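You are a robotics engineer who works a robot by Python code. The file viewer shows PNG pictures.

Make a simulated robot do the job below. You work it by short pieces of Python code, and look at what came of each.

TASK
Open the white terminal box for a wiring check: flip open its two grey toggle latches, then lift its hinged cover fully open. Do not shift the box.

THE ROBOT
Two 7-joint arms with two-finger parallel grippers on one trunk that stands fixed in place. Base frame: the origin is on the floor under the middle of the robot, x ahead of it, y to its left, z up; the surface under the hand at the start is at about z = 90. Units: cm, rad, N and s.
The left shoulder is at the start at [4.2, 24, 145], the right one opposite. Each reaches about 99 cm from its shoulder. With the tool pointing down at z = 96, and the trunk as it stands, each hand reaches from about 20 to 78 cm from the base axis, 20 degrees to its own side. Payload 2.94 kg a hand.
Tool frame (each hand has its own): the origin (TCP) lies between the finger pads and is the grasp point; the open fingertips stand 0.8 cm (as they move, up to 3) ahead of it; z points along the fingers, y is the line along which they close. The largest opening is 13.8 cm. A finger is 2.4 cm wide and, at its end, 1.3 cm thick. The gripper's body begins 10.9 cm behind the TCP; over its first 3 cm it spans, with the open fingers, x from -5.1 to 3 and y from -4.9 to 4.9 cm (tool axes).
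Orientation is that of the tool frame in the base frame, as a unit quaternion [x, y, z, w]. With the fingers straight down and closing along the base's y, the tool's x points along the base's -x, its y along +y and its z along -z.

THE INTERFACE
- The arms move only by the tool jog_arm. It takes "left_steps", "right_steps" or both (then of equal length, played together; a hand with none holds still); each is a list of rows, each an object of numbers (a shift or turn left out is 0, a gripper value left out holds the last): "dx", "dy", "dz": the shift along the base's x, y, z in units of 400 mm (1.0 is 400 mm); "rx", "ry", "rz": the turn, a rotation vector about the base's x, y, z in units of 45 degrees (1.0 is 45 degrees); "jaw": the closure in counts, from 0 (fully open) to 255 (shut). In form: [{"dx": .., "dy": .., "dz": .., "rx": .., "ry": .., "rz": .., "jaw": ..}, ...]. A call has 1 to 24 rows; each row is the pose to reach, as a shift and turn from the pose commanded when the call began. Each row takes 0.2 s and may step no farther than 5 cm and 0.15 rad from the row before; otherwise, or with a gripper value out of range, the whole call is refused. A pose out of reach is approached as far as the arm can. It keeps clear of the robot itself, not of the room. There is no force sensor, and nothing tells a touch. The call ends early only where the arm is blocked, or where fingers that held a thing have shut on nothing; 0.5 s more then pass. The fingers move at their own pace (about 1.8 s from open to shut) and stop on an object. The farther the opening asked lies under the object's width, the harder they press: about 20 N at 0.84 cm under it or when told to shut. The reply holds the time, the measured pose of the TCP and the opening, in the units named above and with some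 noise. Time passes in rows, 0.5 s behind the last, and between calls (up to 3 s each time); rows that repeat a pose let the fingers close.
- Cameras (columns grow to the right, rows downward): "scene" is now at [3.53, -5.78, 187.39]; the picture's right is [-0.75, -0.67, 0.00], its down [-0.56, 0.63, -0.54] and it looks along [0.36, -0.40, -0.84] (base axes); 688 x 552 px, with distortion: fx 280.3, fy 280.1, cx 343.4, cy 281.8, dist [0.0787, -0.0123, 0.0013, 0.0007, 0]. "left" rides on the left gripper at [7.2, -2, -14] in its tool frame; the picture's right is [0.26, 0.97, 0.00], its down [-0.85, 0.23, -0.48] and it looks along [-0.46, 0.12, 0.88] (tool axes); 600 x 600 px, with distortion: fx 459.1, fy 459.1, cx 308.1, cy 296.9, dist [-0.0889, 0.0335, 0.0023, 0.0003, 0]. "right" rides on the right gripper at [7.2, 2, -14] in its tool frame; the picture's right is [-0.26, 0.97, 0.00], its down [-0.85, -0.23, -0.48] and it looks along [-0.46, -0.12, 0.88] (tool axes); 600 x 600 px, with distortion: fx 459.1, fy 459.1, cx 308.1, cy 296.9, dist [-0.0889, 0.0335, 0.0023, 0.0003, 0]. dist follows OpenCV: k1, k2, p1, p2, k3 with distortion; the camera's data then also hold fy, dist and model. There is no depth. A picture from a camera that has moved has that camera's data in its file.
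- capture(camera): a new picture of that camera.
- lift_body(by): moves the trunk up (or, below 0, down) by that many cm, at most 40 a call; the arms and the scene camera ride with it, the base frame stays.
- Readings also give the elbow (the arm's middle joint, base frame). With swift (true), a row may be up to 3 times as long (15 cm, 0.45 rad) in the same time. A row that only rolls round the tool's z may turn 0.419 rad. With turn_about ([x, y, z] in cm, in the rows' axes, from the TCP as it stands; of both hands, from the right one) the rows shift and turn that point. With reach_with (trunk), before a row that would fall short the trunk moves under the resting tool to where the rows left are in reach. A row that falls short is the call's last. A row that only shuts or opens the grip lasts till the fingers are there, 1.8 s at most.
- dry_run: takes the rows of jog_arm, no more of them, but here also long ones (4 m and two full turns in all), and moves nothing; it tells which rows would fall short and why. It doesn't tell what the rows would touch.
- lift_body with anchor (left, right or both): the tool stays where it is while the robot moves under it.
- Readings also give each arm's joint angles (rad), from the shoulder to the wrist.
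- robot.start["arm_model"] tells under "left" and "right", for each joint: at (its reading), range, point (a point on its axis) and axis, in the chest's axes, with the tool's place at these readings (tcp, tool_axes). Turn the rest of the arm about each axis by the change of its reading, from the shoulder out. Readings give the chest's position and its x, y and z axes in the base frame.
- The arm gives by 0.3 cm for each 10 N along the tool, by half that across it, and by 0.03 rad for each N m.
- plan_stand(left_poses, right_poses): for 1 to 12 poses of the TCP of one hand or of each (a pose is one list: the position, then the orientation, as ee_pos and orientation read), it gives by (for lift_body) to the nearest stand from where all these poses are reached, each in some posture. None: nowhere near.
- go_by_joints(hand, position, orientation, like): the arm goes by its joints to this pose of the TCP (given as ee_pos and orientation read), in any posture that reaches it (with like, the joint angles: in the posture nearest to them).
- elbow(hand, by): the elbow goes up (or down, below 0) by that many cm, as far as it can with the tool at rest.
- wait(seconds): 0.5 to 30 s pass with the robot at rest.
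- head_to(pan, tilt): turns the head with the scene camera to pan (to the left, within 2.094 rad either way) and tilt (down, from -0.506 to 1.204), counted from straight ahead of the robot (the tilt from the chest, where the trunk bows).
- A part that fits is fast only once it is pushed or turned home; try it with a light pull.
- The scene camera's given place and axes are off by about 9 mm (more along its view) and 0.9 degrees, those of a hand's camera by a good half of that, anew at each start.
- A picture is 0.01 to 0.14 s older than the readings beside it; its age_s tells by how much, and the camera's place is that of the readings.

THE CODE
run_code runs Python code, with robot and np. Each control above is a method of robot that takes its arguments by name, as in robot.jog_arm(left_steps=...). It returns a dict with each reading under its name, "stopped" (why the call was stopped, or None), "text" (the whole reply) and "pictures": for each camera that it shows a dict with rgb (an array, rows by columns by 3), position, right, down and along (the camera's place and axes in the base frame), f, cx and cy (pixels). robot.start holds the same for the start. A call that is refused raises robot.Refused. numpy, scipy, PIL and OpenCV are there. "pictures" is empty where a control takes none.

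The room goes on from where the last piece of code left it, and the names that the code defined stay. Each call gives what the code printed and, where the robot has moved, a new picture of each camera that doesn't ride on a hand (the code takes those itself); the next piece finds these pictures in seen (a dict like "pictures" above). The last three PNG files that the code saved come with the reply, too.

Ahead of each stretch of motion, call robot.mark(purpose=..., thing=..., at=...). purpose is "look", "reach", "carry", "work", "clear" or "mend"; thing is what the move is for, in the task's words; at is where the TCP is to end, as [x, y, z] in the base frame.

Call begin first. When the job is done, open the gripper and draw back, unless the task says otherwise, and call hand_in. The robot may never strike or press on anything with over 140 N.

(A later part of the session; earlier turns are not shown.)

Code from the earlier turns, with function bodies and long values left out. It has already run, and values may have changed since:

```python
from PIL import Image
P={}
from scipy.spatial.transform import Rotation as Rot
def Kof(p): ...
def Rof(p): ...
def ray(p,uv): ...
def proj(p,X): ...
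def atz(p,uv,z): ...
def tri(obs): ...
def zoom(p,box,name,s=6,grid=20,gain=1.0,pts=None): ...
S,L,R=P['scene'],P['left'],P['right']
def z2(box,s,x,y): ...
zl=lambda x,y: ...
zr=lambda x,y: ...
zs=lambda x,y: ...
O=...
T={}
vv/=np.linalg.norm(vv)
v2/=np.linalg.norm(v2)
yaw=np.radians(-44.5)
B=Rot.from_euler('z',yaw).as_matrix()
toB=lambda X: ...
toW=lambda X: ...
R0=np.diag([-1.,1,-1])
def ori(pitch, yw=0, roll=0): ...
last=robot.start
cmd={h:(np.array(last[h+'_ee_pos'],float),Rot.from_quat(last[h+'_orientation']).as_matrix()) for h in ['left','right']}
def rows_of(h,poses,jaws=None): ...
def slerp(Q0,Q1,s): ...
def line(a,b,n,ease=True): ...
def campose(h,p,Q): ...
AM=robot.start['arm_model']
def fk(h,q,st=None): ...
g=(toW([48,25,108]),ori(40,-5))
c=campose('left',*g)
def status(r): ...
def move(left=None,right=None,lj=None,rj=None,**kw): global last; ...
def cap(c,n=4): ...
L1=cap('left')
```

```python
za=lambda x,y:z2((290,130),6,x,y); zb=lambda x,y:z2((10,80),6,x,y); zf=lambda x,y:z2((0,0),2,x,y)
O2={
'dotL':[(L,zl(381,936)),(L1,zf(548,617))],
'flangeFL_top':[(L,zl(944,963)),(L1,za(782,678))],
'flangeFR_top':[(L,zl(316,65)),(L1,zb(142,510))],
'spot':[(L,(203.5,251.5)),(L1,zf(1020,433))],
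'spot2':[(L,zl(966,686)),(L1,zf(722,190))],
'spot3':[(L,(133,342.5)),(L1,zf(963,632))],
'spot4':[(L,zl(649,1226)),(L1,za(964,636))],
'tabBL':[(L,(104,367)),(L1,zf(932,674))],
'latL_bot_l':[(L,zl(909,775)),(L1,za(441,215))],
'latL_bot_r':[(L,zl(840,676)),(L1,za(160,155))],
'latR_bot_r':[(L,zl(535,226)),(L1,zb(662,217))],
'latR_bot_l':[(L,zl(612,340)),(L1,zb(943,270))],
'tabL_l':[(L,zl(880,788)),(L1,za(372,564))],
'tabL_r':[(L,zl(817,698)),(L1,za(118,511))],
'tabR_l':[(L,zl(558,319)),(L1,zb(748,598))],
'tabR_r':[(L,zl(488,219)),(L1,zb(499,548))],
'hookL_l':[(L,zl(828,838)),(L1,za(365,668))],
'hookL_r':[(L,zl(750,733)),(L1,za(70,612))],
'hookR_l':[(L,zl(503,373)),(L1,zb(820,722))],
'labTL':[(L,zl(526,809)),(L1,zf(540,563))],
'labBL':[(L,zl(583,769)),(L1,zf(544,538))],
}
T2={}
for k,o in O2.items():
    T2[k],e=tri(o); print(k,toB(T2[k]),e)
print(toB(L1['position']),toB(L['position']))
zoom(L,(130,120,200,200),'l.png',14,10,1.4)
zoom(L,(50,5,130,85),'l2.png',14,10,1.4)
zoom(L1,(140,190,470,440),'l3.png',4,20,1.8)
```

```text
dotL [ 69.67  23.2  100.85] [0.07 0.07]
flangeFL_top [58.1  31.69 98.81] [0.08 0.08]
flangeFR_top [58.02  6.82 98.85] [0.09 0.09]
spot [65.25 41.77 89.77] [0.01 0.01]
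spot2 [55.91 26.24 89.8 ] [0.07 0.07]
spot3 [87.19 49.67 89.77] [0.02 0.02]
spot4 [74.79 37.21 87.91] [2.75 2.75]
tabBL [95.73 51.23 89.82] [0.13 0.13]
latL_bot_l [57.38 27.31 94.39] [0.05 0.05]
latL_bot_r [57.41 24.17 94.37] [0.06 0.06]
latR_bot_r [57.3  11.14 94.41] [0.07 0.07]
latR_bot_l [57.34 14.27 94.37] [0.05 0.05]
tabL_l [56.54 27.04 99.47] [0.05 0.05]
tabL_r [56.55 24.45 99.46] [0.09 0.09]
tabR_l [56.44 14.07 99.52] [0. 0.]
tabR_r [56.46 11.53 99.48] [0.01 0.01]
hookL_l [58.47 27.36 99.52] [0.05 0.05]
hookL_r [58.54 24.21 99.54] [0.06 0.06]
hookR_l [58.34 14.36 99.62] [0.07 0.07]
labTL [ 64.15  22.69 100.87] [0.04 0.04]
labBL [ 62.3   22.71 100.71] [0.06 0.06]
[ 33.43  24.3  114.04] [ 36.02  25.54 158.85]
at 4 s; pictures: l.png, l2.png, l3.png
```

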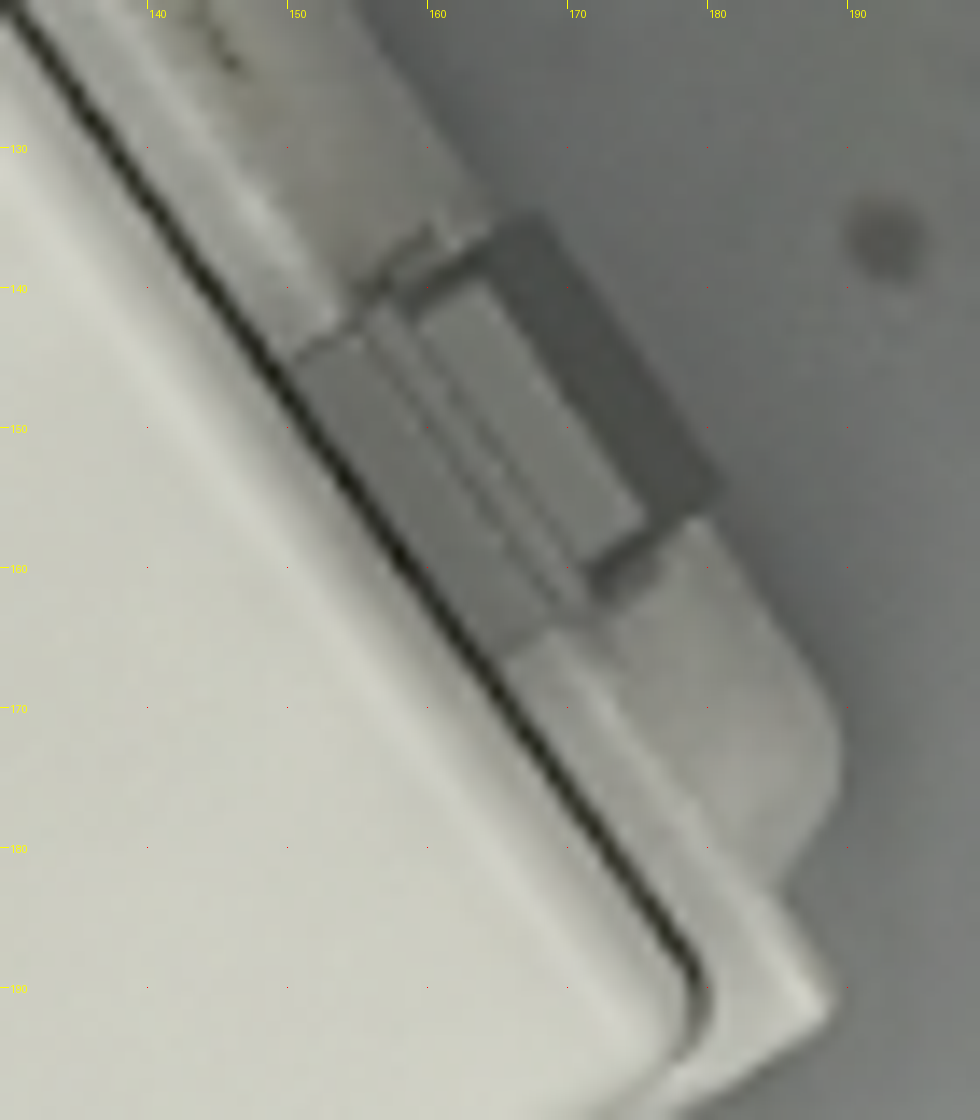

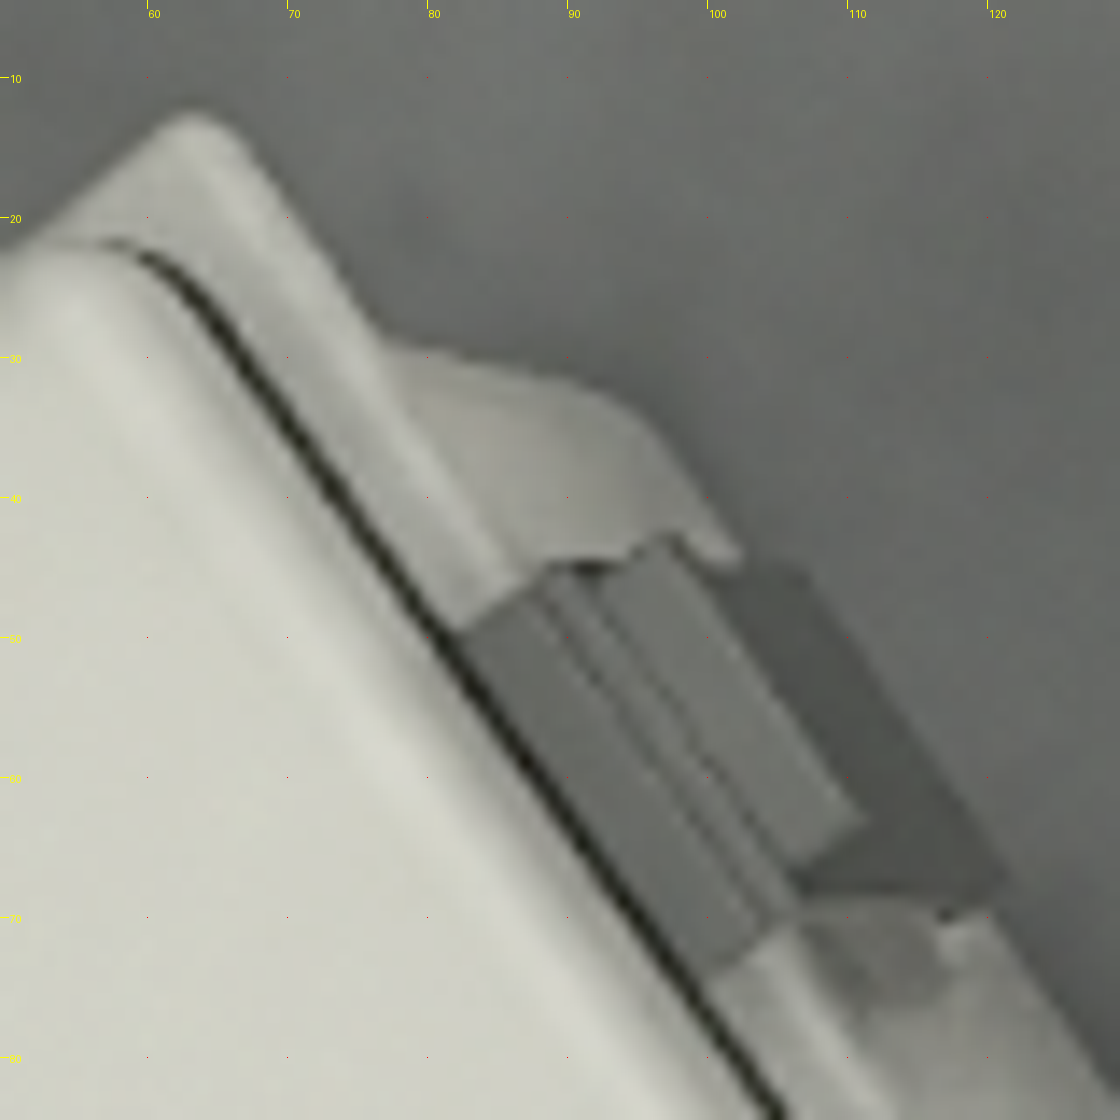

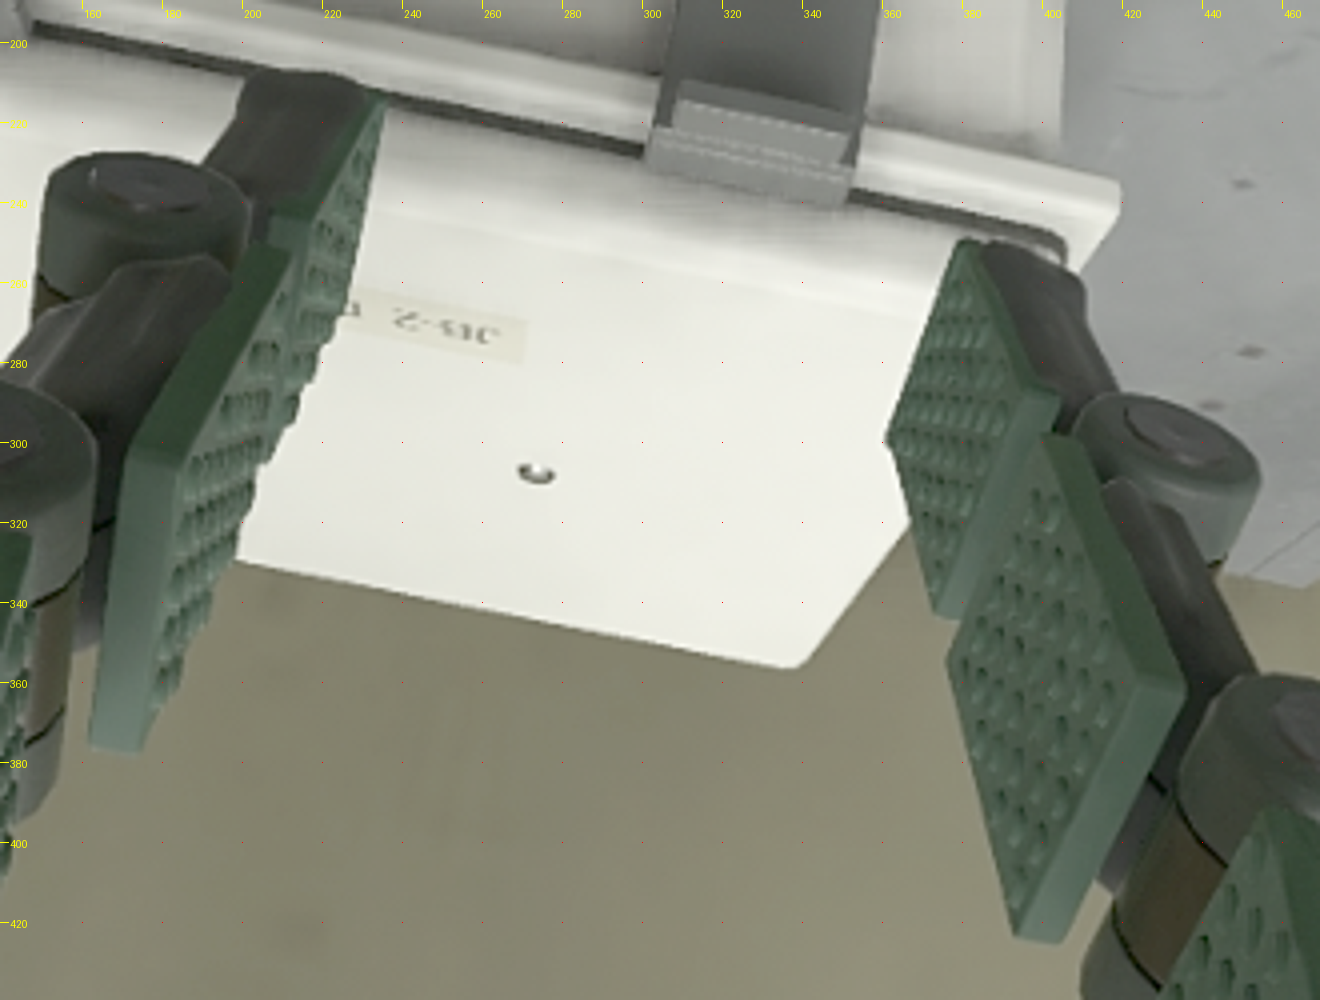

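```python
def toolcam(h):
    c=dict(P[h]); Q0=Rot.from_quat(robot.start[h+'_orientation']).as_matrix(); p0=np.array(robot.start[h+'_ee_pos'])
    c['position']=Q0.T@(P[h]['position']-p0)
    for k in ['right','down','along']: c[k]=Q0.T@P[h][k]
    return c
TC={h:toolcam(h) for h in ['left','right']}
print(TC['left']['position'],TC['right']['position'])
TC['left']['position']=np.array([7.2,-2,-14.]);TC['right']['position']=np.array([7.2,2,-14.])
def atpl(p,uv,ax,val,frame=None):
    o,d=ray(p,uv)
    if frame=='B': o,d=toB(o),toB(d)
    return o+d*(val-o[ax])/d[ax]
zc=lambda x,y:z2((140,190),4,x,y)
for nm,uv,y in [('tip near',zc(958,241),2.835),('tip far',zc(884,440),2.835),('base near',zc(1030,392),2.835),('base far',zc(933,614),2.835),('tip near -',zc(387,92),-2.835),('base near -',zc(312,218),-2.835)]:
    print(nm,atpl(TC['left'],uv,1,y))
print('open')
for nm,uv,y in [('tip near',(493,299),6.9),('tip far',(464,346),6.9),('tip near -',(109,204),-6.9),('tip far -',(107,265),-6.9)]:
    print(nm,atpl(TC['left'],uv,1,y))
for nm,uv,y in [('R tip near',(496,206),6.9),('tip far',(500,269),6.9),('tip near -',(112,303),-6.9),('tip far -',(138,351),-6.9)]:
    print(nm,atpl(TC['right'],uv,1,y))
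print('base bottom',atpl(L1,za(600,72),2,89.8,'B'),atpl(L1,zb(800,62),2,89.8,'B'))
print('base side',atpl(L1,za(697,400),0,59.7,'B'),atpl(L1,zb(430,270),0,59.2,'B'))
print('lip bottom',atpl(L1,za(600,588),0,57.9,'B'),atpl(L1,zb(350,493),0,57.85,'B'))
print('dark line',atpl(L1,za(500,668),0,58.9,'B'),atpl(L1,za(500,690),0,58.9,'B'))
print('lug',atpl(L1,zb(982,325),1,14.8,'B'),atpl(L1,zb(965,368),1,14.8,'B'),atpl(L1,zb(975,418),1,14.8,'B'))
print('lug',atpl(L1,zb(982,325),0,58,'B'),atpl(L1,zb(965,368),0,58,'B'),atpl(L1,zb(975,418),0,58.9,'B'))
print('lip front from top',atpl(L,z2((130,120),14,300,215),2,98.6,'B'),atpl(L,z2((50,5),14,450,440),2,98.6,'B'), 'dark',atpl(L,z2((130,120),14,200,250),2,99,'B'))
print('lid back',atpl(L1,zc(500,610),2,100.7,'B'),atpl(L1,zc(795,668),2,100.7,'B'), atpl(R,zr(112,556),2,98.6,'B'),atpl(R,zr(645,848),2,100.6,'B'),atpl(R,zr(737,538),2,100.85,'B'),atpl(R,zr(565,438),2,100.85,'B'),atpl(L,zl(166,668),2,100.85,'B'))
print('wall floor',atpl(L,(350,430),2,0,'B'),atpl(S,(100,333),2,0,'B'))
print('rail',atpl(S,(250,160),0,97,'B'),atpl(S,(250,146),0,97,'B'),'sill',atpl(S,(250,103),0,97,'B'),atpl(S,(250,82),0,97,'B'))
```

```text
[  7.29  -2.06 -14.02] [  7.18   2.05 -13.9 ]
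tip near [0.77 2.83 4.18]
tip far [-1.76  2.83  4.21]
base near [1.02 2.83 0.15]
base far [-1.5   2.83  0.33]
tip near - [ 3.3  -2.83 -2.94]
base near - [ 3.65 -2.83 -5.92]
open
tip near [1.1  6.9  1.15]
tip far [-1.36  6.9   1.48]
tip near - [ 1.7  -6.9  -0.45]
tip far - [-0.54 -6.9  -0.23]
R tip near [1.19 6.9  0.79]
tip far [-1.29  6.9   0.92]
tip near - [ 1.39 -6.9   0.2 ]
tip far - [-0.8  -6.9   0.22]
base bottom [59.65 29.35 89.8 ] [59.59 10.74 89.8 ]
base side [59.7  30.97 94.32] [59.2   7.89 94.25]
lip bottom [57.9  29.67 98.31] [57.85  9.03 98.29]
dark line [58.9  28.91 98.92] [58.9  28.94 99.18]
lug [57.71 14.8  94.72] [57.7  14.8  95.34] [58.48 14.8  95.38]
lug [58.   14.69 94.49] [58.   14.68 95.11] [58.9  14.64 95.07]
lip front from top [57.85 23.11 98.6 ] [57.82  9.71 98.6 ] dark [58.69 22.89 99.  ]
lid back [ 81.03  22.76 100.7 ] [ 81.01  30.83 100.7 ] [82.38  6.73 98.6 ] [ 82.47  30.87 100.6 ] [ 70.56  23.2  100.85] [ 70.43  15.16 100.85] [ 69.68  15.15 100.85]
wall floor [ 97.78 170.42   0.  ] [ 96.93 158.81   0.  ]
rail [ 97.    24.53 127.55] [ 97.    23.11 132.47] sill [ 97.    19.42 145.13] [ 97.    17.91 150.24]
at 4 s; pictures: none, as the robot has not moved
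```

```python
def pair(p,b1,b2,name,s=6):
    zoom(p,b1,'a.png',s,10,1.7);zoom(p,b2,'b.png',s,10,1.7)
    a,b=Image.open('a.png'),Image.open('b.png');im=Image.new('RGB',(a.width+b.width,max(a.height,b.height)));im.paste(a,(0,0));im.paste(b,(a.width,0));im.save(name)
    import os;os.remove('a.png');os.remove('b.png')
Ra=cap('right')
pair(L,(30,190,130,330),(450,280,550,420),'p1.png')
pair(Ra,(50,290,150,430),(480,190,580,330),'p2.png')
pair(L1,(150,195,250,385),(345,240,445,430),'p3.png')
```

```text
at 4 s; pictures: p1.png, p2.png, p3.png
```

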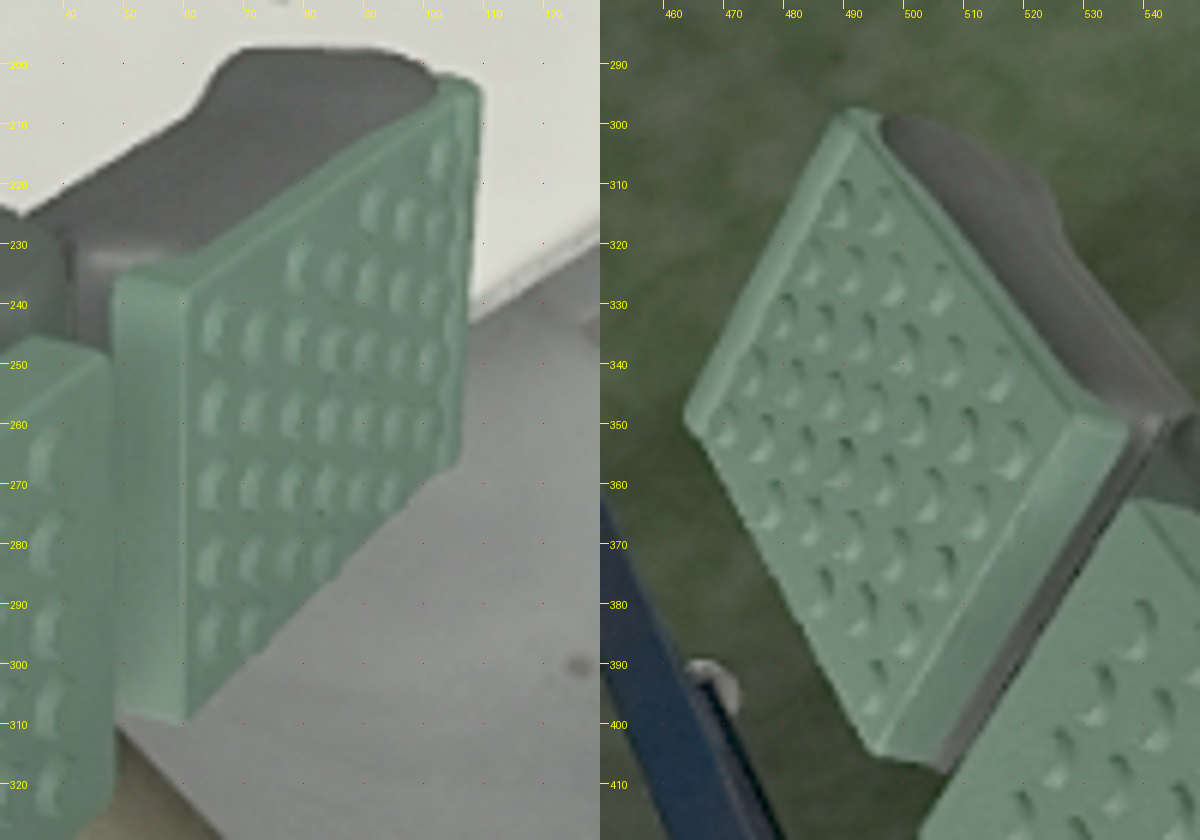

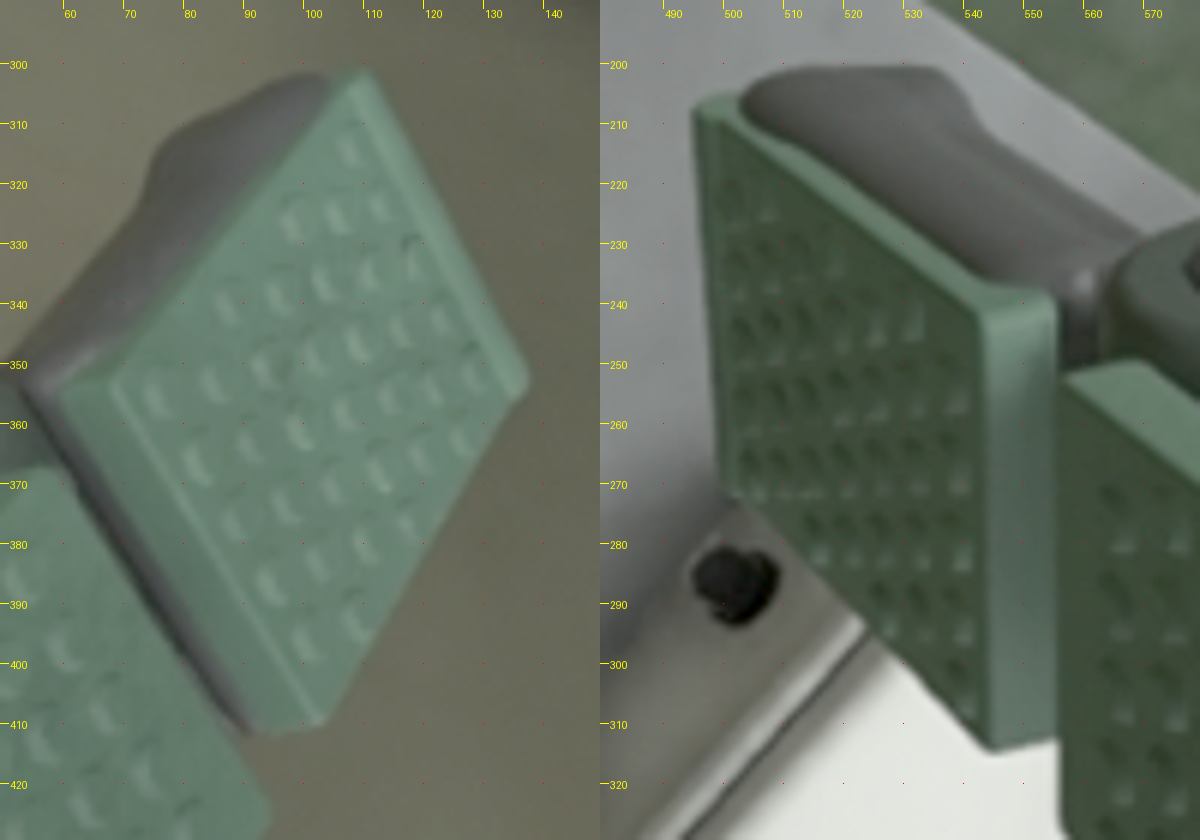

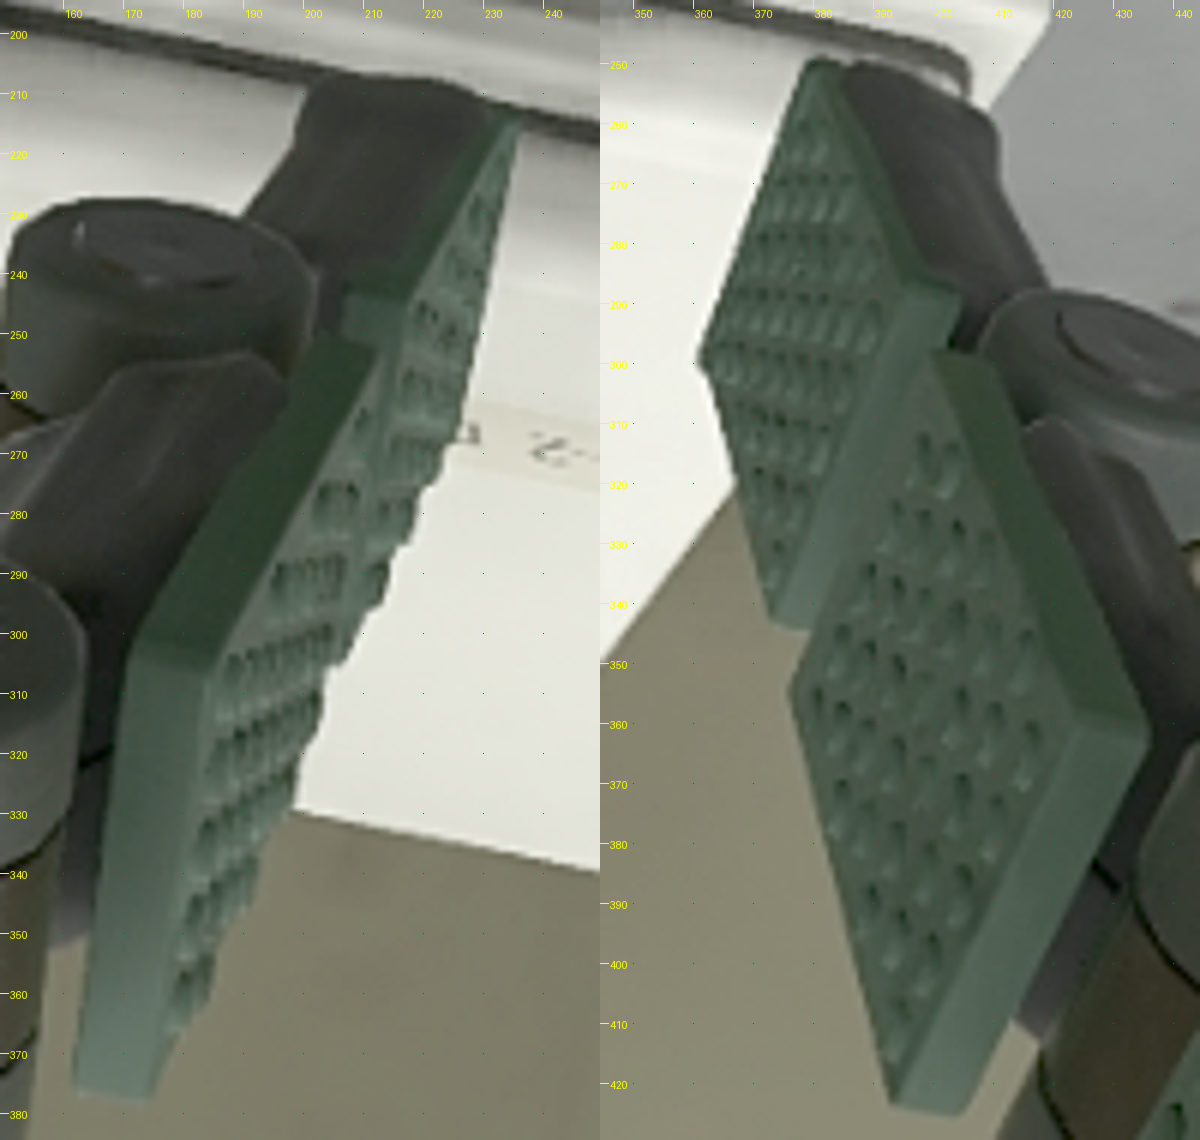

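```python
from scipy.optimize import least_squares
f1=lambda b:(lambda x,y:z2(b,6,x,y)); f2=lambda b:(lambda x,y:z2(b,6,x-600,y))
a,b=f1((30,190)),f2((450,280))
PAD=[('left',13.8,-1,1,0,a(482,88)),('left',13.8,-1,-1,0,a(461,464)),('left',13.8,-1,1,1,a(188,288)),('left',13.8,-1,-1,1,a(185,724)),
('left',13.8,1,1,0,b(841,108)),('left',13.8,1,-1,0,b(682,416)),('left',13.8,1,1,1,b(1075,422)),('left',13.8,1,-1,1,b(872,755))]
a,b=f1((50,290)),f2((480,190))
PAD+=[('right',13.8,-1,1,0,a(366,68)),('right',13.8,-1,-1,0,a(533,380)),('right',13.8,-1,1,1,a(112,385)),('right',13.8,-1,-1,1,a(322,726)),
('right',13.8,1,1,0,b(692,103)),('right',13.8,1,-1,0,b(719,490)),('right',13.8,1,1,1,b(981,314)),('right',13.8,1,-1,1,b(988,756))]
a,b=f1((150,195)),f2((345,240))
PAD+=[('left',5.67,-1,1,0,a(521,108)),('left',5.67,-1,-1,0,a(460,424)),('left',5.67,-1,1,1,a(402,298)),
('left',5.67,1,1,0,b(811,57)),('left',5.67,1,-1,0,b(696,358)),('left',5.67,1,1,1,b(910,285)),('left',5.67,1,-1,1,b(769,624))]
def posef(r,h): return (np.array(r[h+'_ee_pos'],float),Rot.from_quat(r[h+'_orientation']).as_matrix())
def orth(M):
    U,_,V=np.linalg.svd(M); return U@V
def corr(p,x):
    c=dict(p); Rm=orth(Rof(p)); c['position']=p['position']+Rm.T@x[:3]
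    R2=Rot.from_rotvec(x[3:6]).as_matrix().T@Rm
    c['right'],c['down'],c['along']=R2; return c
# nominal mounts from averaged readings
for h in ['left','right']:
    Ms=[];ds=[];es=[]
    for i in range(6):
        r=robot.capture(camera=h); p=r['pictures'][h]; pp,Q=posef(r,h); Ms.append(Rof(p)@Q); ds.append(Q.T@(p['position']-pp)); es.append(toB(pp-cmd[h][0]))
    M=orth(np.mean(Ms,0)); TC[h]['right'],TC[h]['down'],TC[h]['along']=M; print(np.round(M,4).tolist(),np.mean(ds,0),np.std(ds,0),np.mean(es,0),np.std(es,0))
name={id(S):'scene',id(L):'left',id(R):'right',id(L1):'left'}
OB={k:list(v) for k,v in O2.items() if k!='spot4'}
for k in ['dotL','spot','spot2','spot3','tabBL','latL_bot_l','latR_bot_r','latR_bot_l']:
    OB[k]+=[o for o in O[k] if o[0] is not L]
OB['dotR']=O['dotR'];OB['tabFL']=O['tabFL'];OB['lidBL']=O['lidBL']+[(L1,zc(795,668))]
idx={'left':0,'right':6,'scene':12}
def res(x,out=False):
    r=[];X={}
    for h,(sp,sr) in {'left':(.35,.006),'right':(.35,.006),'scene':(.7,.011)}.items():
        r+=list(x[idx[h]:idx[h]+3]/sp)+list(x[idx[h]+3:idx[h]+6]/sr)
    hx,ln,e,z0,z1=x[18:23]; r+=[(hx-1.2)/.05,(z0-.8)/.1,e/.1]
    for h,w,sy,sx,bs,uv in PAD:
        c=corr(TC[h],x[idx[h]:idx[h]+6]); r+=list((proj(c,[sx*hx,sy*(w/2+e),(z0 if w>13 else z1)-bs*ln])[0]-uv)/.7)
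    for k,o in OB.items():
        oo=[(corr(p,x[idx[name[id(p)]]:idx[name[id(p)]]+6]),uv) for p,uv in o]
        X[k],_=tri(oo)
        for c,uv in oo: r+=list((proj(c,X[k])[0]-uv)/1.0)
    return X if out else np.array(r)
x0=np.r_[np.zeros(18),1.2,3.5,0,.8,2.7]
sol=least_squares(res,x0,loss='soft_l1'); xs=sol.x
sd=np.sqrt(np.diag(np.linalg.inv(sol.jac.T@sol.jac)))
for h in idx: print(h,xs[idx[h]:idx[h]+3],np.degrees(xs[idx[h]+3:idx[h]+6]),sd[idx[h]:idx[h]+3],np.degrees(sd[idx[h]+3:idx[h]+6]))
print(xs[18:],sd[18:],np.sqrt(np.mean(sol.fun**2)),np.abs(sol.fun).max())
CX={h:xs[idx[h]:idx[h]+6] for h in idx}
X3=res(xs,True)
for k in X3: print(k,toB(X3[k]))
```

```text
Traceback (most recent call last):
  File "code10", line 24, in <module>
    r=robot.capture(camera=h); p=r['pictures'][h]; pp,Q=posef(r,h); Ms.append(Rof(p)@Q); ds.append(Q.T@(p['position']-pp)); es.append(toB(pp-cmd[h][0]))
                                                        ~~~~~^^^^^
  File "code10", line 13, in posef
    def posef(r,h): return (np.array(r[h+'_ee_pos'],float),Rot.from_quat(r[h+'_orientation']).as_matrix())
                                     ~^^^^^^^^^^^^^
KeyError: 'left_ee_pos'
at 4 s; pictures: none, as the robot has not moved
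```

```python
for h in ['left','right']:
    Ms=[Rof(P[h])@posef(robot.start,h)[1],Rof(L1 if h=='left' else Ra)@posef(last,h)[1]]
    print(np.round(Ms,4).tolist())
    M=orth(np.mean(Ms,0)); TC[h]['right'],TC[h]['down'],TC[h]['along']=M
print([robot.capture(camera='left')['pictures']['left']['position'] for i in range(3)])
name={id(S):'scene',id(L):'left',id(R):'right',id(L1):'left'}
OB={k:list(v) for k,v in O2.items() if k!='spot4'}
for k in ['dotL','spot','spot2','spot3','tabBL','latL_bot_l','latR_bot_r','latR_bot_l']:
    OB[k]+=[o for o in O[k] if o[0] is not L]
OB['dotR']=O['dotR'];OB['tabFL']=O['tabFL'];OB['lidBL']=O['lidBL']+[(L1,zc(795,668))]
idx={'left':0,'right':6,'scene':12}
def res(x,out=False):
    r=[];X={}
    for h,(sp,sr) in {'left':(.35,.006),'right':(.35,.006),'scene':(.7,.011)}.items():
        r+=list(x[idx[h]:idx[h]+3]/sp)+list(x[idx[h]+3:idx[h]+6]/sr)
    hx,ln,e,z0,z1=x[18:23]; r+=[(hx-1.2)/.05,(z0-.8)/.1,e/.1]
    for h,w,sy,sx,bs,uv in PAD:
        c=corr(TC[h],x[idx[h]:idx[h]+6]); r+=list((proj(c,[sx*hx,sy*(w/2+e),(z0 if w>13 else z1)-bs*ln])[0]-uv)/.7)
    for k,o in OB.items():
        oo=[(corr(p,x[idx[name[id(p)]]:idx[name[id(p)]]+6]),uv) for p,uv in o]
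        X[k],_=tri(oo)
        for c,uv in oo: r+=list((proj(c,X[k])[0]-uv)/1.0)
    return X if out else np.array(r)
x0=np.r_[np.zeros(18),1.2,3.5,0,.8,2.7]
sol=least_squares(res,x0,loss='soft_l1'); xs=sol.x
sd=np.sqrt(np.diag(np.linalg.inv(sol.jac.T@sol.jac)))
for h in idx: print(h,xs[idx[h]:idx[h]+3],np.degrees(xs[idx[h]+3:idx[h]+6]),sd[idx[h]:idx[h]+3],np.degrees(sd[idx[h]+3:idx[h]+6]))
print(xs[18:],sd[18:],np.sqrt(np.mean(sol.fun**2)),np.abs(sol.fun).max())
CX={h:xs[idx[h]:idx[h]+6] for h in idx}
X3=res(xs,True)
for k in X3: print(k,toB(X3[k]))
```

```text
[[[0.2614, 0.9652, 0.0023], [-0.85, 0.2314, -0.4732], [-0.4573, 0.1217, 0.8809]], [[0.2614, 0.9652, 0.0013], [-0.8488, 0.2305, -0.4758], [-0.4595, 0.1234, 0.8795]]]
[[[-0.261, 0.9653, 0.0011], [-0.8491, -0.229, -0.476], [-0.4594, -0.1252, 0.8794]], [[-0.261, 0.9653, 0.0008], [-0.8492, -0.2292, -0.4758], [-0.4593, -0.1248, 0.8795]]]
[array([ 40.87,  -6.1 , 114.04]), array([ 40.87,  -6.1 , 114.04]), array([ 40.87,  -6.1 , 114.04])]
left [ 0.34  0.12 -0.07] [-0.27 -0.06 -0.05] [0.05 0.07 0.12] [0.08 0.17 0.08]
right [-0.03  0.13  0.15] [ 0.35  0.74 -0.14] [0.05 0.08 0.12] [0.13 0.15 0.09]
scene [ 0.02 -0.04  0.68] [0.27 0.31 0.1 ] [0.52 0.55 0.64] [0.31 0.3  0.29]
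[1.18 3.37 0.1  0.7  2.81] [0.01 0.03 0.04 0.13 0.14] 1.0239120083714488 6.163439633851665
dotL [ 69.58  23.59 101.14]
flangeFL_top [58.07 32.08 99.02]
flangeFR_top [57.9   7.3  99.15]
spot [65.29 42.2  89.97]
spot2 [55.85 26.64 90.07]
spot3 [87.34 50.13 90.02]
tabBL [95.89 51.71 90.1 ]
latL_bot_l [57.25 27.75 94.76]
latL_bot_r [57.35 24.58 94.64]
latR_bot_r [57.22 11.6  94.73]
latR_bot_l [57.31 14.68 94.63]
tabL_l [56.49 27.43 99.69]
tabL_r [56.48 24.84 99.7 ]
tabR_l [56.33 14.51 99.8 ]
tabR_r [56.35 11.98 99.77]
hookL_l [58.41 27.76 99.75]
hookL_r [58.47 24.61 99.79]
hookR_l [58.24 14.79 99.89]
labTL [ 64.06  23.09 101.14]
labBL [ 62.22  23.11 100.97]
dotR [ 69.56  15.56 101.15]
tabFL [51.56 52.27 89.5 ]
lidBL [ 81.32  31.24 100.91]
at 4 s; pictures: none, as the robot has not moved
```

```python
Rx=lambda a:Rot.from_euler('x',a,degrees=True).as_matrix()
Ry=lambda a:Rot.from_euler('y',a,degrees=True).as_matrix()
Rz=lambda a:Rot.from_euler('z',a,degrees=True).as_matrix()
def oriR(tilt,psi,th=0):  # tilt from down toward +v, psi yaw toward +u, th: turn with the cover about v
    return B@Ry(th)@Rz(-psi)@Rx(tilt)@R0
def tip2tcp(tipB,Q,off=(0,0,3.0)): return (toW(tipB)-Q@np.array(off,float),Q)
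H=np.array([81.6,0,98.7])
def lidpt(th,rel): return H+Ry(th)@np.array(rel,float)
for tilt,psi in [(35,20),(35,0),(30,40)]:
    Qp=oriR(tilt,psi); pr=tip2tcp([70,17,101],Qp)
    for ps2 in [0,15]:
        way=[tip2tcp([68,12,110],Qp),pr,tip2tcp([66,8,108],oriR(55,ps2)),tip2tcp([57,3,100],oriR(90,ps2)),tip2tcp([57,10,100],oriR(90,ps2))]
        way+=[tip2tcp(lidpt(th,[-22,10,1.5]),oriR(90,ps2,th)) for th in range(15,121,15)]
        print(tilt,psi,ps2,robot.dry_run(right_steps=rows_of('right',way))['text'])
```

```text
35 20 0 right hand would fall short: row 4, 5, 6, 7, 8, 9, 10, 11, 12, 13 (row 4: joint 3, 6 at its end (1 is at the shoulder); short by 12.1 cm and 0.541 rad; the last pose is in reach with the trunk moved by -20.0 cm; with reach_with the robot looks for a place from which the rows are in reach)
35 20 15 right hand would fall short: row 4, 5, 6, 7, 8, 9, 10, 11, 12, 13 (row 4: joint 3, 6 at its end (1 is at the shoulder); short by 13.0 cm and 0.593 rad; no clear posture reaches the last pose from here; it does with the tool turned by [-0.279, 0.087, -0.436] rad about the base axes; with reach_with the robot looks for a place from which the rows are in reach)
35 0 0 right hand would fall short: row 4, 5, 6, 7, 8, 9, 10, 11, 12, 13 (row 4: joint 3, 6 at its end (1 is at the shoulder); short by 12.1 cm and 0.541 rad; the last pose is in reach with the trunk moved by -20.0 cm; with reach_with the robot looks for a place from which the rows are in reach)
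35 0 15 right hand would fall short: row 4, 5, 6, 7, 8, 9, 10, 11, 12, 13 (row 4: joint 3, 6 at its end (1 is at the shoulder); short by 13.0 cm and 0.593 rad; no clear posture reaches the last pose from here; it does with the tool turned by [-0.279, 0.087, -0.436] rad about the base axes; with reach_with the robot looks for a place from which the rows are in reach)
30 40 0 right hand would fall short: row 4, 5, 6, 7, 8, 9, 10, 11, 12, 13 (row 4: joint 3, 6 at its end (1 is at the shoulder); short by 12.1 cm and 0.541 rad; the last pose is in reach with the trunk moved by -20.0 cm; with reach_with the robot looks for a place from which the rows are in reach)
30 40 15 right hand would fall short: row 4, 5, 6, 7, 8, 9, 10, 11, 12, 13 (row 4: joint 3, 6 at its end (1 is at the shoulder); short by 13.0 cm and 0.593 rad; no clear posture reaches the last pose from here; it does with the tool turned by [-0.279, 0.087, -0.436] rad about the base axes; with reach_with the robot looks for a place from which the rows are in reach)
at 4 s; pictures: scene
```

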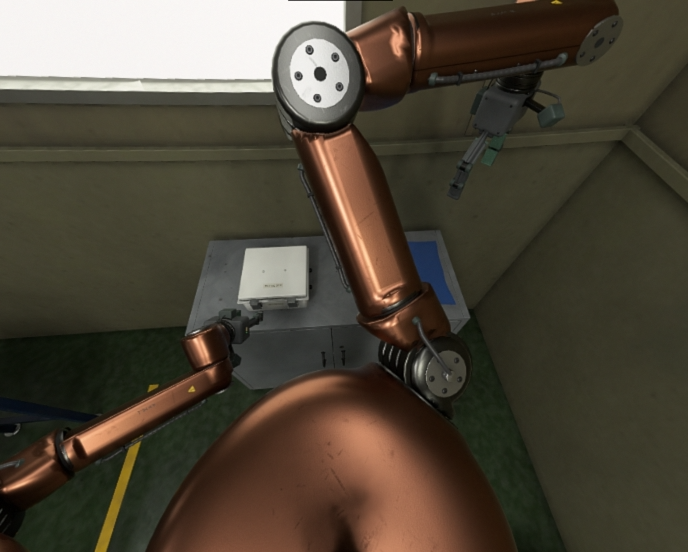

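```python
def rv(a,t):
    K=np.array([[0,-a[2],a[1]],[a[2],0,-a[0]],[-a[1],a[0],0]]); return np.eye(3)+np.sin(t)*K+(1-np.cos(t))*K@K
AMn={h:dict(ax=np.array([np.array(a)/np.linalg.norm(a) for a in AM[h]['axis']]),pt=np.array(AM[h]['point']),at=np.array(AM[h]['at']),rg=np.array(AM[h]['range'])) for h in AM}
def fk2(h,q,dz=0):
    m=AMn[h]; Rr=np.array(last['chest axes']).T; t=np.array(last['chest position'])+[0,0,dz]; pts=[];axs=[]
    for i in range(7):
        pt=m['pt'][i]; pts.append(Rr@pt+t); axs.append(Rr@m['ax'][i]); Ri=rv(m['ax'][i],q[i]-m['at'][i]); t=t+Rr@(pt-Ri@pt); Rr=Rr@Ri
    return Rr@np.array(AM[h]['tcp'])+t,Rr@np.array(AM[h]['tool_axes']).T,np.array(pts),np.array(axs)
def ik(h,pose,q0,dz=0,it=60,k=0.15):
    q=np.array(q0,float); rg=AMn[h]['rg']; mid=rg.mean(1); hw=(rg[:,1]-rg[:,0])/2
    for i in range(it):
        p,Q,pts,axs=fk2(h,q,dz)
        e=np.r_[(pose[0]-p)/30,Rot.from_matrix(pose[1]@Q.T).as_rotvec()]
        J=np.r_[np.cross(axs,p-pts).T/30,axs.T]
        Ji=J.T@np.linalg.inv(J@J.T+1e-3*np.eye(6))
        dq=Ji@e
        if i<it-8: dq+=(np.eye(7)-np.linalg.pinv(J)@J)@(-k*((q-mid)/hw)**5)
        dq*=min(1,.2/ (np.abs(dq).max()+1e-9))
        q=np.clip(q+dq,rg[:,0]+.03,rg[:,1]-.03)
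    return q,np.linalg.norm(e[:3])*30,np.linalg.norm(e[3:]),pts
def trace(h,way,dz=0,k=.15):
    q=np.array(last[h+'_joint angles']); prev=(cmd[h][0]+[0,0,dz],cmd[h][1])
    for w in way:
        for ps in line(prev,w,4,False): q,e1,e2,pts=ik(h,ps,q,dz,25,k)
        prev=w; print(toB(w[0]),q,'err %.1f %.2f'%(e1,e2),'elb',toB(pts[3]).round(),'wr',toB(pts[5]).round())
Qp=oriR(35,20); pr=tip2tcp([70,17,101],Qp);ps2=15
way=[tip2tcp([68,12,110],Qp),pr,tip2tcp([66,8,108],oriR(55,ps2)),tip2tcp([57,3,100],oriR(90,ps2)),tip2tcp([57,10,100],oriR(90,ps2))]
way+=[tip2tcp(lidpt(th,[-22,10,1.5]),oriR(90,ps2,th)) for th in range(15,121,15)]
for dz in [0,-20]:
    print(dz);trace('right',way,dz)
```

```text
0
[ 67.41  10.38 112.46] [1.82 0.   2.45 2.14 2.22 1.48 2.33] err 0.0 0.00 elb [ 38.  18. 148.] wr [ 62.  -3. 134.]
[ 69.41  15.38 103.46] [ 1.61 -0.1   2.44  1.9   2.41  1.4   2.47] err 0.0 0.00 elb [ 37.  19. 139.] wr [ 64.   2. 125.]
[ 65.36   5.63 109.72] [1.59 0.19 2.54 2.14 2.39 1.91 1.97] err 0.9 0.02 elb [ 46.  13. 142.] wr [ 60. -15. 125.]
[ 56.22   0.1  100.  ] [1.31 0.84 2.54 2.08 1.83 1.98 1.19] err 24.1 0.74 elb [ 57. -10. 140.] wr [ 53. -42. 123.]
[ 56.22   7.1  100.  ] [1.39 0.63 2.54 2.12 2.1  1.98 1.27] err 24.9 0.78 elb [ 55.  -2. 140.] wr [ 56. -34. 123.]
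[ 59.99   7.1  106.04] [1.51 0.6  2.54 2.14 2.15 1.98 1.67] err 19.7 0.62 elb [ 55.   0. 143.] wr [ 58. -30. 125.]
[ 62.63   7.1  111.39] [1.61 0.57 2.54 2.15 2.15 1.98 2.05] err 14.6 0.46 elb [ 54.   2. 147.] wr [ 60. -27. 127.]
[ 66.56   7.1  115.87] [1.66 0.53 2.54 2.06 2.15 1.98 2.48] err 9.0 0.31 elb [ 53.   4. 148.] wr [ 64. -23. 128.]
[ 71.51   7.1  119.17] [1.68 0.54 2.54 1.9  2.12 1.98 2.92] err 4.6 0.16 elb [ 53.   4. 149.] wr [ 69. -20. 129.]
[ 77.15   7.1  121.09] [1.75 0.74 2.54 1.66 1.89 1.84 2.97] err 6.7 0.40 elb [ 55.  -2. 153.] wr [ 76. -23. 133.]
[ 83.1    7.1  121.48] [1.57 0.83 2.54 1.19 1.83 1.85 2.97] err 7.2 0.88 elb [ 57.  -7. 148.] wr [ 86. -23. 134.]
[ 88.94   7.1  120.31] [1.11 1.02 2.54 0.29 1.7  1.98 2.97] err 15.6 1.47 elb [ 57. -16. 139.] wr [ 92. -22. 133.]
[ 94.29   7.1  117.67] [1.16 1.01 2.54 0.31 1.65 1.98 2.97] err 17.1 1.69 elb [ 58. -15. 140.] wr [ 93. -20. 134.]
-20
[ 67.41  10.38 112.46] [2.19 0.07 2.21 2.18 1.76 1.51 2.52] err 0.0 0.00 elb [ 34.  16. 143.] wr [ 62.  -3. 134.]
[ 69.41  15.38 103.46] [ 2.01 -0.01  2.33  2.09  2.    1.46  2.55] err 0.0 0.00 elb [ 35.  19. 135.] wr [ 64.   2. 125.]
[ 65.36   5.63 109.72] [2.22 0.43 2.41 2.33 1.86 1.62 1.99] err 0.0 0.00 elb [ 42.   7. 147.] wr [ 60. -15. 124.]
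[ 56.22   0.1  100.  ] [2.79 1.96 2.34 2.29 1.29 1.03 1.27] err 0.0 0.00 elb [ 45. -41. 132.] wr [ 50. -25. 100.]
[ 56.22   7.1  100.  ] [2.91 2.11 2.43 2.32 1.45 0.77 1.13] err 0.0 0.00 elb [ 45. -42. 126.] wr [ 50. -18. 100.]
[ 59.99   7.1  106.04] [2.92 1.87 2.53 2.36 1.57 0.77 1.53] err 0.0 0.00 elb [ 46. -39. 135.] wr [ 54. -18. 108.]
[ 62.63   7.1  111.39] [2.94 1.64 2.54 2.34 1.57 0.8  2.  ] err 1.3 0.03 elb [ 45. -36. 143.] wr [ 57. -18. 114.]
[ 66.56   7.1  115.87] [2.86 1.44 2.54 2.23 1.47 0.9  2.55] err 4.0 0.08 elb [ 44. -31. 149.] wr [ 61. -20. 119.]
[ 71.51   7.1  119.17] [2.38 0.86 2.54 2.04 1.66 1.58 2.97] err 0.6 0.06 elb [ 46.  -9. 152.] wr [ 68. -18. 125.]
[ 77.15   7.1  121.09] [2.28 0.89 2.54 1.76 1.61 1.63 2.97] err 1.0 0.52 elb [ 48.  -8. 149.] wr [ 75. -18. 128.]
[ 83.1    7.1  121.48] [2.06 0.92 2.54 1.38 1.63 1.75 2.97] err 2.4 0.98 elb [ 52.  -8. 143.] wr [ 84. -20. 129.]
[ 88.94   7.1  120.31] [1.47 1.08 2.54 0.4  1.68 1.98 2.97] err 9.8 1.61 elb [ 57. -15. 129.] wr [ 93. -20. 130.]
[ 94.29   7.1  117.67] [1.44 1.11 2.54 0.28 1.65 1.98 2.97] err 11.9 1.90 elb [ 57. -15. 129.] wr [ 93. -20. 131.]
at 4 s; pictures: none, as the robot has not moved
```

```python
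rng=np.random.default_rng(0)
def sols(h,pose,dz=0,n=40):
    out=[];rg=AMn[h]['rg']
    for i in range(n):
        q,e1,e2,pts=ik(h,pose,rng.uniform(rg[:,0],rg[:,1]),dz,90,.2)
        if e1<.1 and e2<.005 and not any(np.abs(q-o[0]).max()<.5 for o in out): out.append((q,pts))
    return out
for dz in [0,-15]:
  for nm,ps in [('press',pr),('cage0 psi15',tip2tcp([57,10,100],oriR(90,15))),('cage0 psi45',tip2tcp([57,10,100],oriR(90,45))),('cage110',tip2tcp(lidpt(110,[-20,10,1.5]),oriR(75,0,110)))]:
    print(dz,nm,toB(ps[1][:,2]))
    for q,pts in sols('right',ps,dz): print('   ',q,'elb',toB(pts[3]).round(),'wr',toB(pts[5]).round())
```

```text
0 press [ 0.2   0.54 -0.82]
    [ 0.37  1.13 -0.46  1.56 -1.85  0.89 -1.77] elb [ 51. -30. 128.] wr [ 64.   2. 125.]
    [ 1.47 -0.18  1.99  1.64 -0.72 -1.5  -0.2 ] elb [ 36.  19. 135.] wr [ 64.   2. 125.]
    [ 1.05  1.4  -1.57  1.58 -1.42  0.37 -1.72] elb [ 56. -26. 143.] wr [ 64.   2. 125.]
    [ 1.62 -0.09  2.46  1.9   2.41  1.39  2.46] elb [ 37.  19. 140.] wr [ 64.   2. 125.]
    [ 0.22  0.82 -0.22  1.9   0.87 -1.22  1.6 ] elb [ 45. -28. 117.] wr [ 64.   2. 125.]
    [ 0.55  1.32 -0.95  1.93  0.98 -0.68  2.02] elb [ 53. -31. 135.] wr [ 64.   2. 125.]
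    [ 0.28  0.31  0.19  1.86  0.57 -1.61  1.19] elb [ 37. -15. 109.] wr [ 64.   2. 125.]
0 cage0 psi15 [ 0.26  0.97 -0.  ]
    [ 0.28  1.29 -1.33  1.55 -2.02 -1.   -1.58] elb [ 49. -36. 130.] wr [ 50. -18. 100.]
    [ 0.09  1.28 -1.19  1.92  1.25  0.88  1.17] elb [ 46. -39. 129.] wr [ 50. -18. 100.]
    [-0.34  0.15  0.42  1.9   1.79 -0.97  0.1 ] elb [ 16. -28. 107.] wr [ 50. -18. 100.]
    [-0.38  0.39  0.03  1.57 -0.74  0.75  2.61] elb [ 20. -34. 109.] wr [ 50. -18. 100.]
    [-0.38  0.74 -0.35  1.72  0.06  0.53  2.02] elb [ 28. -41. 115.] wr [ 50. -18. 100.]
0 cage0 psi45 [ 0.71  0.71 -0.  ]
    [ 0.12  1.09 -1.28  1.75 -1.42 -1.22 -2.27] elb [ 44. -36. 122.] wr [ 37. -10. 100.]
    [-0.53  0.09 -0.14  1.93  0.03  0.16  1.59] elb [  8. -29. 108.] wr [ 37. -10. 100.]
    [-0.53  0.31 -0.12  2.12  1.63  0.1   0.19] elb [ 13. -36. 110.] wr [ 37. -10. 100.]
    [-0.05  1.06 -0.98  2.14  1.85  1.08  0.44] elb [ 41. -39. 122.] wr [ 37. -10. 100.]
    [-0.35  0.76 -0.5   1.74 -1.87 -0.66 -2.22] elb [ 29. -41. 115.] wr [ 37. -10. 100.]
0 cage110 [-0.24  0.97  0.09]
-15 press [ 0.2   0.54 -0.82]
    [ 0.65  1.48 -0.73  2.08  1.28 -0.9   1.96] elb [ 53. -32. 127.] wr [ 64.   2. 125.]
    [ 1.92 -0.04  2.37  2.07  2.12  1.45  2.52] elb [ 36.  19. 136.] wr [ 64.   2. 125.]
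    [-0.96  2.44  0.49  1.98  1.56 -0.18  2.09] elb [ 50. -23. 147.] wr [ 64.   2. 125.]
    [ 0.58  1.38 -0.52  1.69 -1.64  1.   -1.65] elb [ 53. -31. 123.] wr [ 64.   2. 125.]
    [ 1.34  1.58 -1.61  1.72 -1.3   0.59 -1.71] elb [ 54. -30. 136.] wr [ 64.   2. 125.]
    [ 1.8  -0.09  2.05  1.73 -1.03 -1.56 -0.2 ] elb [ 36.  20. 132.] wr [ 64.   2. 125.]
    [ 1.04  1.59 -1.24  2.1   1.31 -0.7   2.03] elb [ 53. -32. 133.] wr [ 64.   2. 125.]
-15 cage0 psi15 [ 0.26  0.97 -0.  ]
    [-0.46  0.5   0.29  2.3   1.72 -0.6   0.57] elb [ 21. -39.  97.] wr [ 50. -18. 100.]
    [2.93 2.26 2.38 2.2  1.32 0.73 1.16] elb [ 44. -42. 125.] wr [ 50. -18. 100.]
    [-0.52  1.01 -0.19  2.21  0.55  0.24  1.76] elb [ 31. -47. 109.] wr [ 50. -18. 100.]
    [ 0.66  1.64 -1.67  1.94 -1.8  -1.   -1.66] elb [ 51. -37. 129.] wr [ 50. -18. 100.]
    [ 0.1   1.64 -1.06  2.32  1.52  0.83  1.07] elb [ 47. -41. 127.] wr [ 50. -18. 100.]
    [-0.26  0.1   0.54  1.92 -1.44  1.09 -2.95] elb [ 17. -25.  91.] wr [ 50. -18. 100.]
    [ 0.01  1.59 -0.86  1.94 -1.96 -0.79 -1.57] elb [ 47. -41. 125.] wr [ 50. -18. 100.]
    [-0.49  1.23 -0.26  2.28  1.18  0.35  1.25] elb [ 37. -47. 115.] wr [ 50. -18. 100.]
-15 cage0 psi45 [ 0.71  0.71 -0.  ]
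    [-0.54  0.2  -0.16  2.29 -0.39 -0.19  2.09] elb [ 10. -33.  94.] wr [ 37. -10. 100.]
    [ 0.01  1.32 -1.04  2.2  -1.24 -1.14 -2.52] elb [ 45. -40. 115.] wr [ 37. -10. 100.]
    [-0.54  0.06 -0.1   2.4   0.16 -0.3   1.46] elb [  7. -29.  93.] wr [ 37. -10. 100.]
    [-0.53  0.29  0.12  2.19 -2.16  0.14 -2.2 ] elb [ 13. -36.  95.] wr [ 37. -10. 100.]
-15 cage110 [-0.24  0.97  0.09]
at 4 s; pictures: none, as the robot has not moved
```

```python
Qp=oriR(40,25); pre=tip2tcp([68,14,107],Qp)
qa=np.array(last['right_joint angles'])
for seed in [[.55,1.2,-.6,2.1,1,-1,1.9],[.3,.7,-.1,2.0,.8,-1.3,1.5]]:
    qb,e1,e2,pts=ik('right',pre,seed,0,30,0.0); print(qb,e1,toB(pts[3]))
    for s in np.linspace(0,1,9):
        p,Q,pts,_=fk2('right',qa+(qb-qa)*s); a=cmd['right'][0];d=pre[0]-a;t=np.clip((p-a)@d/(d@d),0,1)
        print('  ',toB(p),toB(Q[:,2]),'off %.1f'%np.linalg.norm(p-a-t*d),'elb',toB(pts[3]).round())
print('side wall',atpl(S,(472,310),2,0,'B'),atpl(R,(62,82),2,0,'B'))
```

```text
[ 0.19  1.31 -0.49  2.14  0.87 -0.82  2.09] 1.4210854715202004e-14 [ 48.96 -36.54 131.89]
   [ 59.2  -34.04 146.37] [-0.  0. -1.] off 0.1 elb [ 45.  -1. 170.]
   [ 51.43 -49.89 152.6 ] [-0.15 -0.53 -0.84] off 18.7 elb [ 51.  -3. 163.]
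   [ 41.74 -55.46 168.43] [-0.41 -0.84 -0.35] off 35.4 elb [ 55.  -5. 156.]
   [ 36.41 -46.49 187.19] [-0.59 -0.76  0.29] off 48.4 elb [ 57.  -9. 149.]
   [ 39.42 -24.93 198.9 ] [-0.54 -0.28  0.79] off 56.9 elb [ 58. -14. 143.]
   [ 49.93   1.11 195.18] [-0.28  0.36  0.89] off 60.9 elb [ 57. -19. 138.]
   [ 62.5   20.72 173.97] [0.07 0.85 0.52] off 55.8 elb [ 55. -25. 134.]
   [ 69.89  25.21 141.39] [ 0.3   0.94 -0.15] off 33.4 elb [ 52. -31. 132.]
   [ 67.19  12.25 109.3 ] [ 0.27  0.58 -0.77] off 0.0 elb [ 49. -37. 132.]
[ 0.1   0.72 -0.    2.12  0.78 -1.36  1.64] 4.713207304057789e-14 [ 40.87 -28.93 114.33]
   [ 59.2  -34.04 146.37] [-0.  0. -1.] off 0.1 elb [ 45.  -1. 170.]
   [ 54.53 -48.41 152.39] [-0.14 -0.59 -0.8 ] off 16.2 elb [ 50.   0. 162.]
   [ 49.86 -53.52 167.61] [-0.3  -0.92 -0.24] off 30.3 elb [ 54.  -0. 154.]
   [ 49.82 -45.57 184.59] [-0.34 -0.83  0.44] off 41.0 elb [ 56.  -2. 145.]
   [ 56.09 -26.6  193.77] [-0.17 -0.35  0.92] off 48.1 elb [ 56.  -5. 137.]
   [ 66.16  -3.8  188.28] [0.13 0.27 0.95] off 52.1 elb [ 55. -10. 129.]
   [ 74.51  13.87 167.54] [0.4  0.75 0.52] off 48.0 elb [ 51. -16. 122.]
   [ 75.65  19.72 137.83] [ 0.47  0.87 -0.17] off 28.7 elb [ 47. -22. 117.]
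   [ 67.19  12.25 109.3 ] [ 0.27  0.58 -0.77] off 0.0 elb [ 41. -29. 114.]
side wall [  96.38 -102.36   -0.  ] [  97.96 -104.97    0.  ]
at 4 s; pictures: none, as the robot has not moved
```

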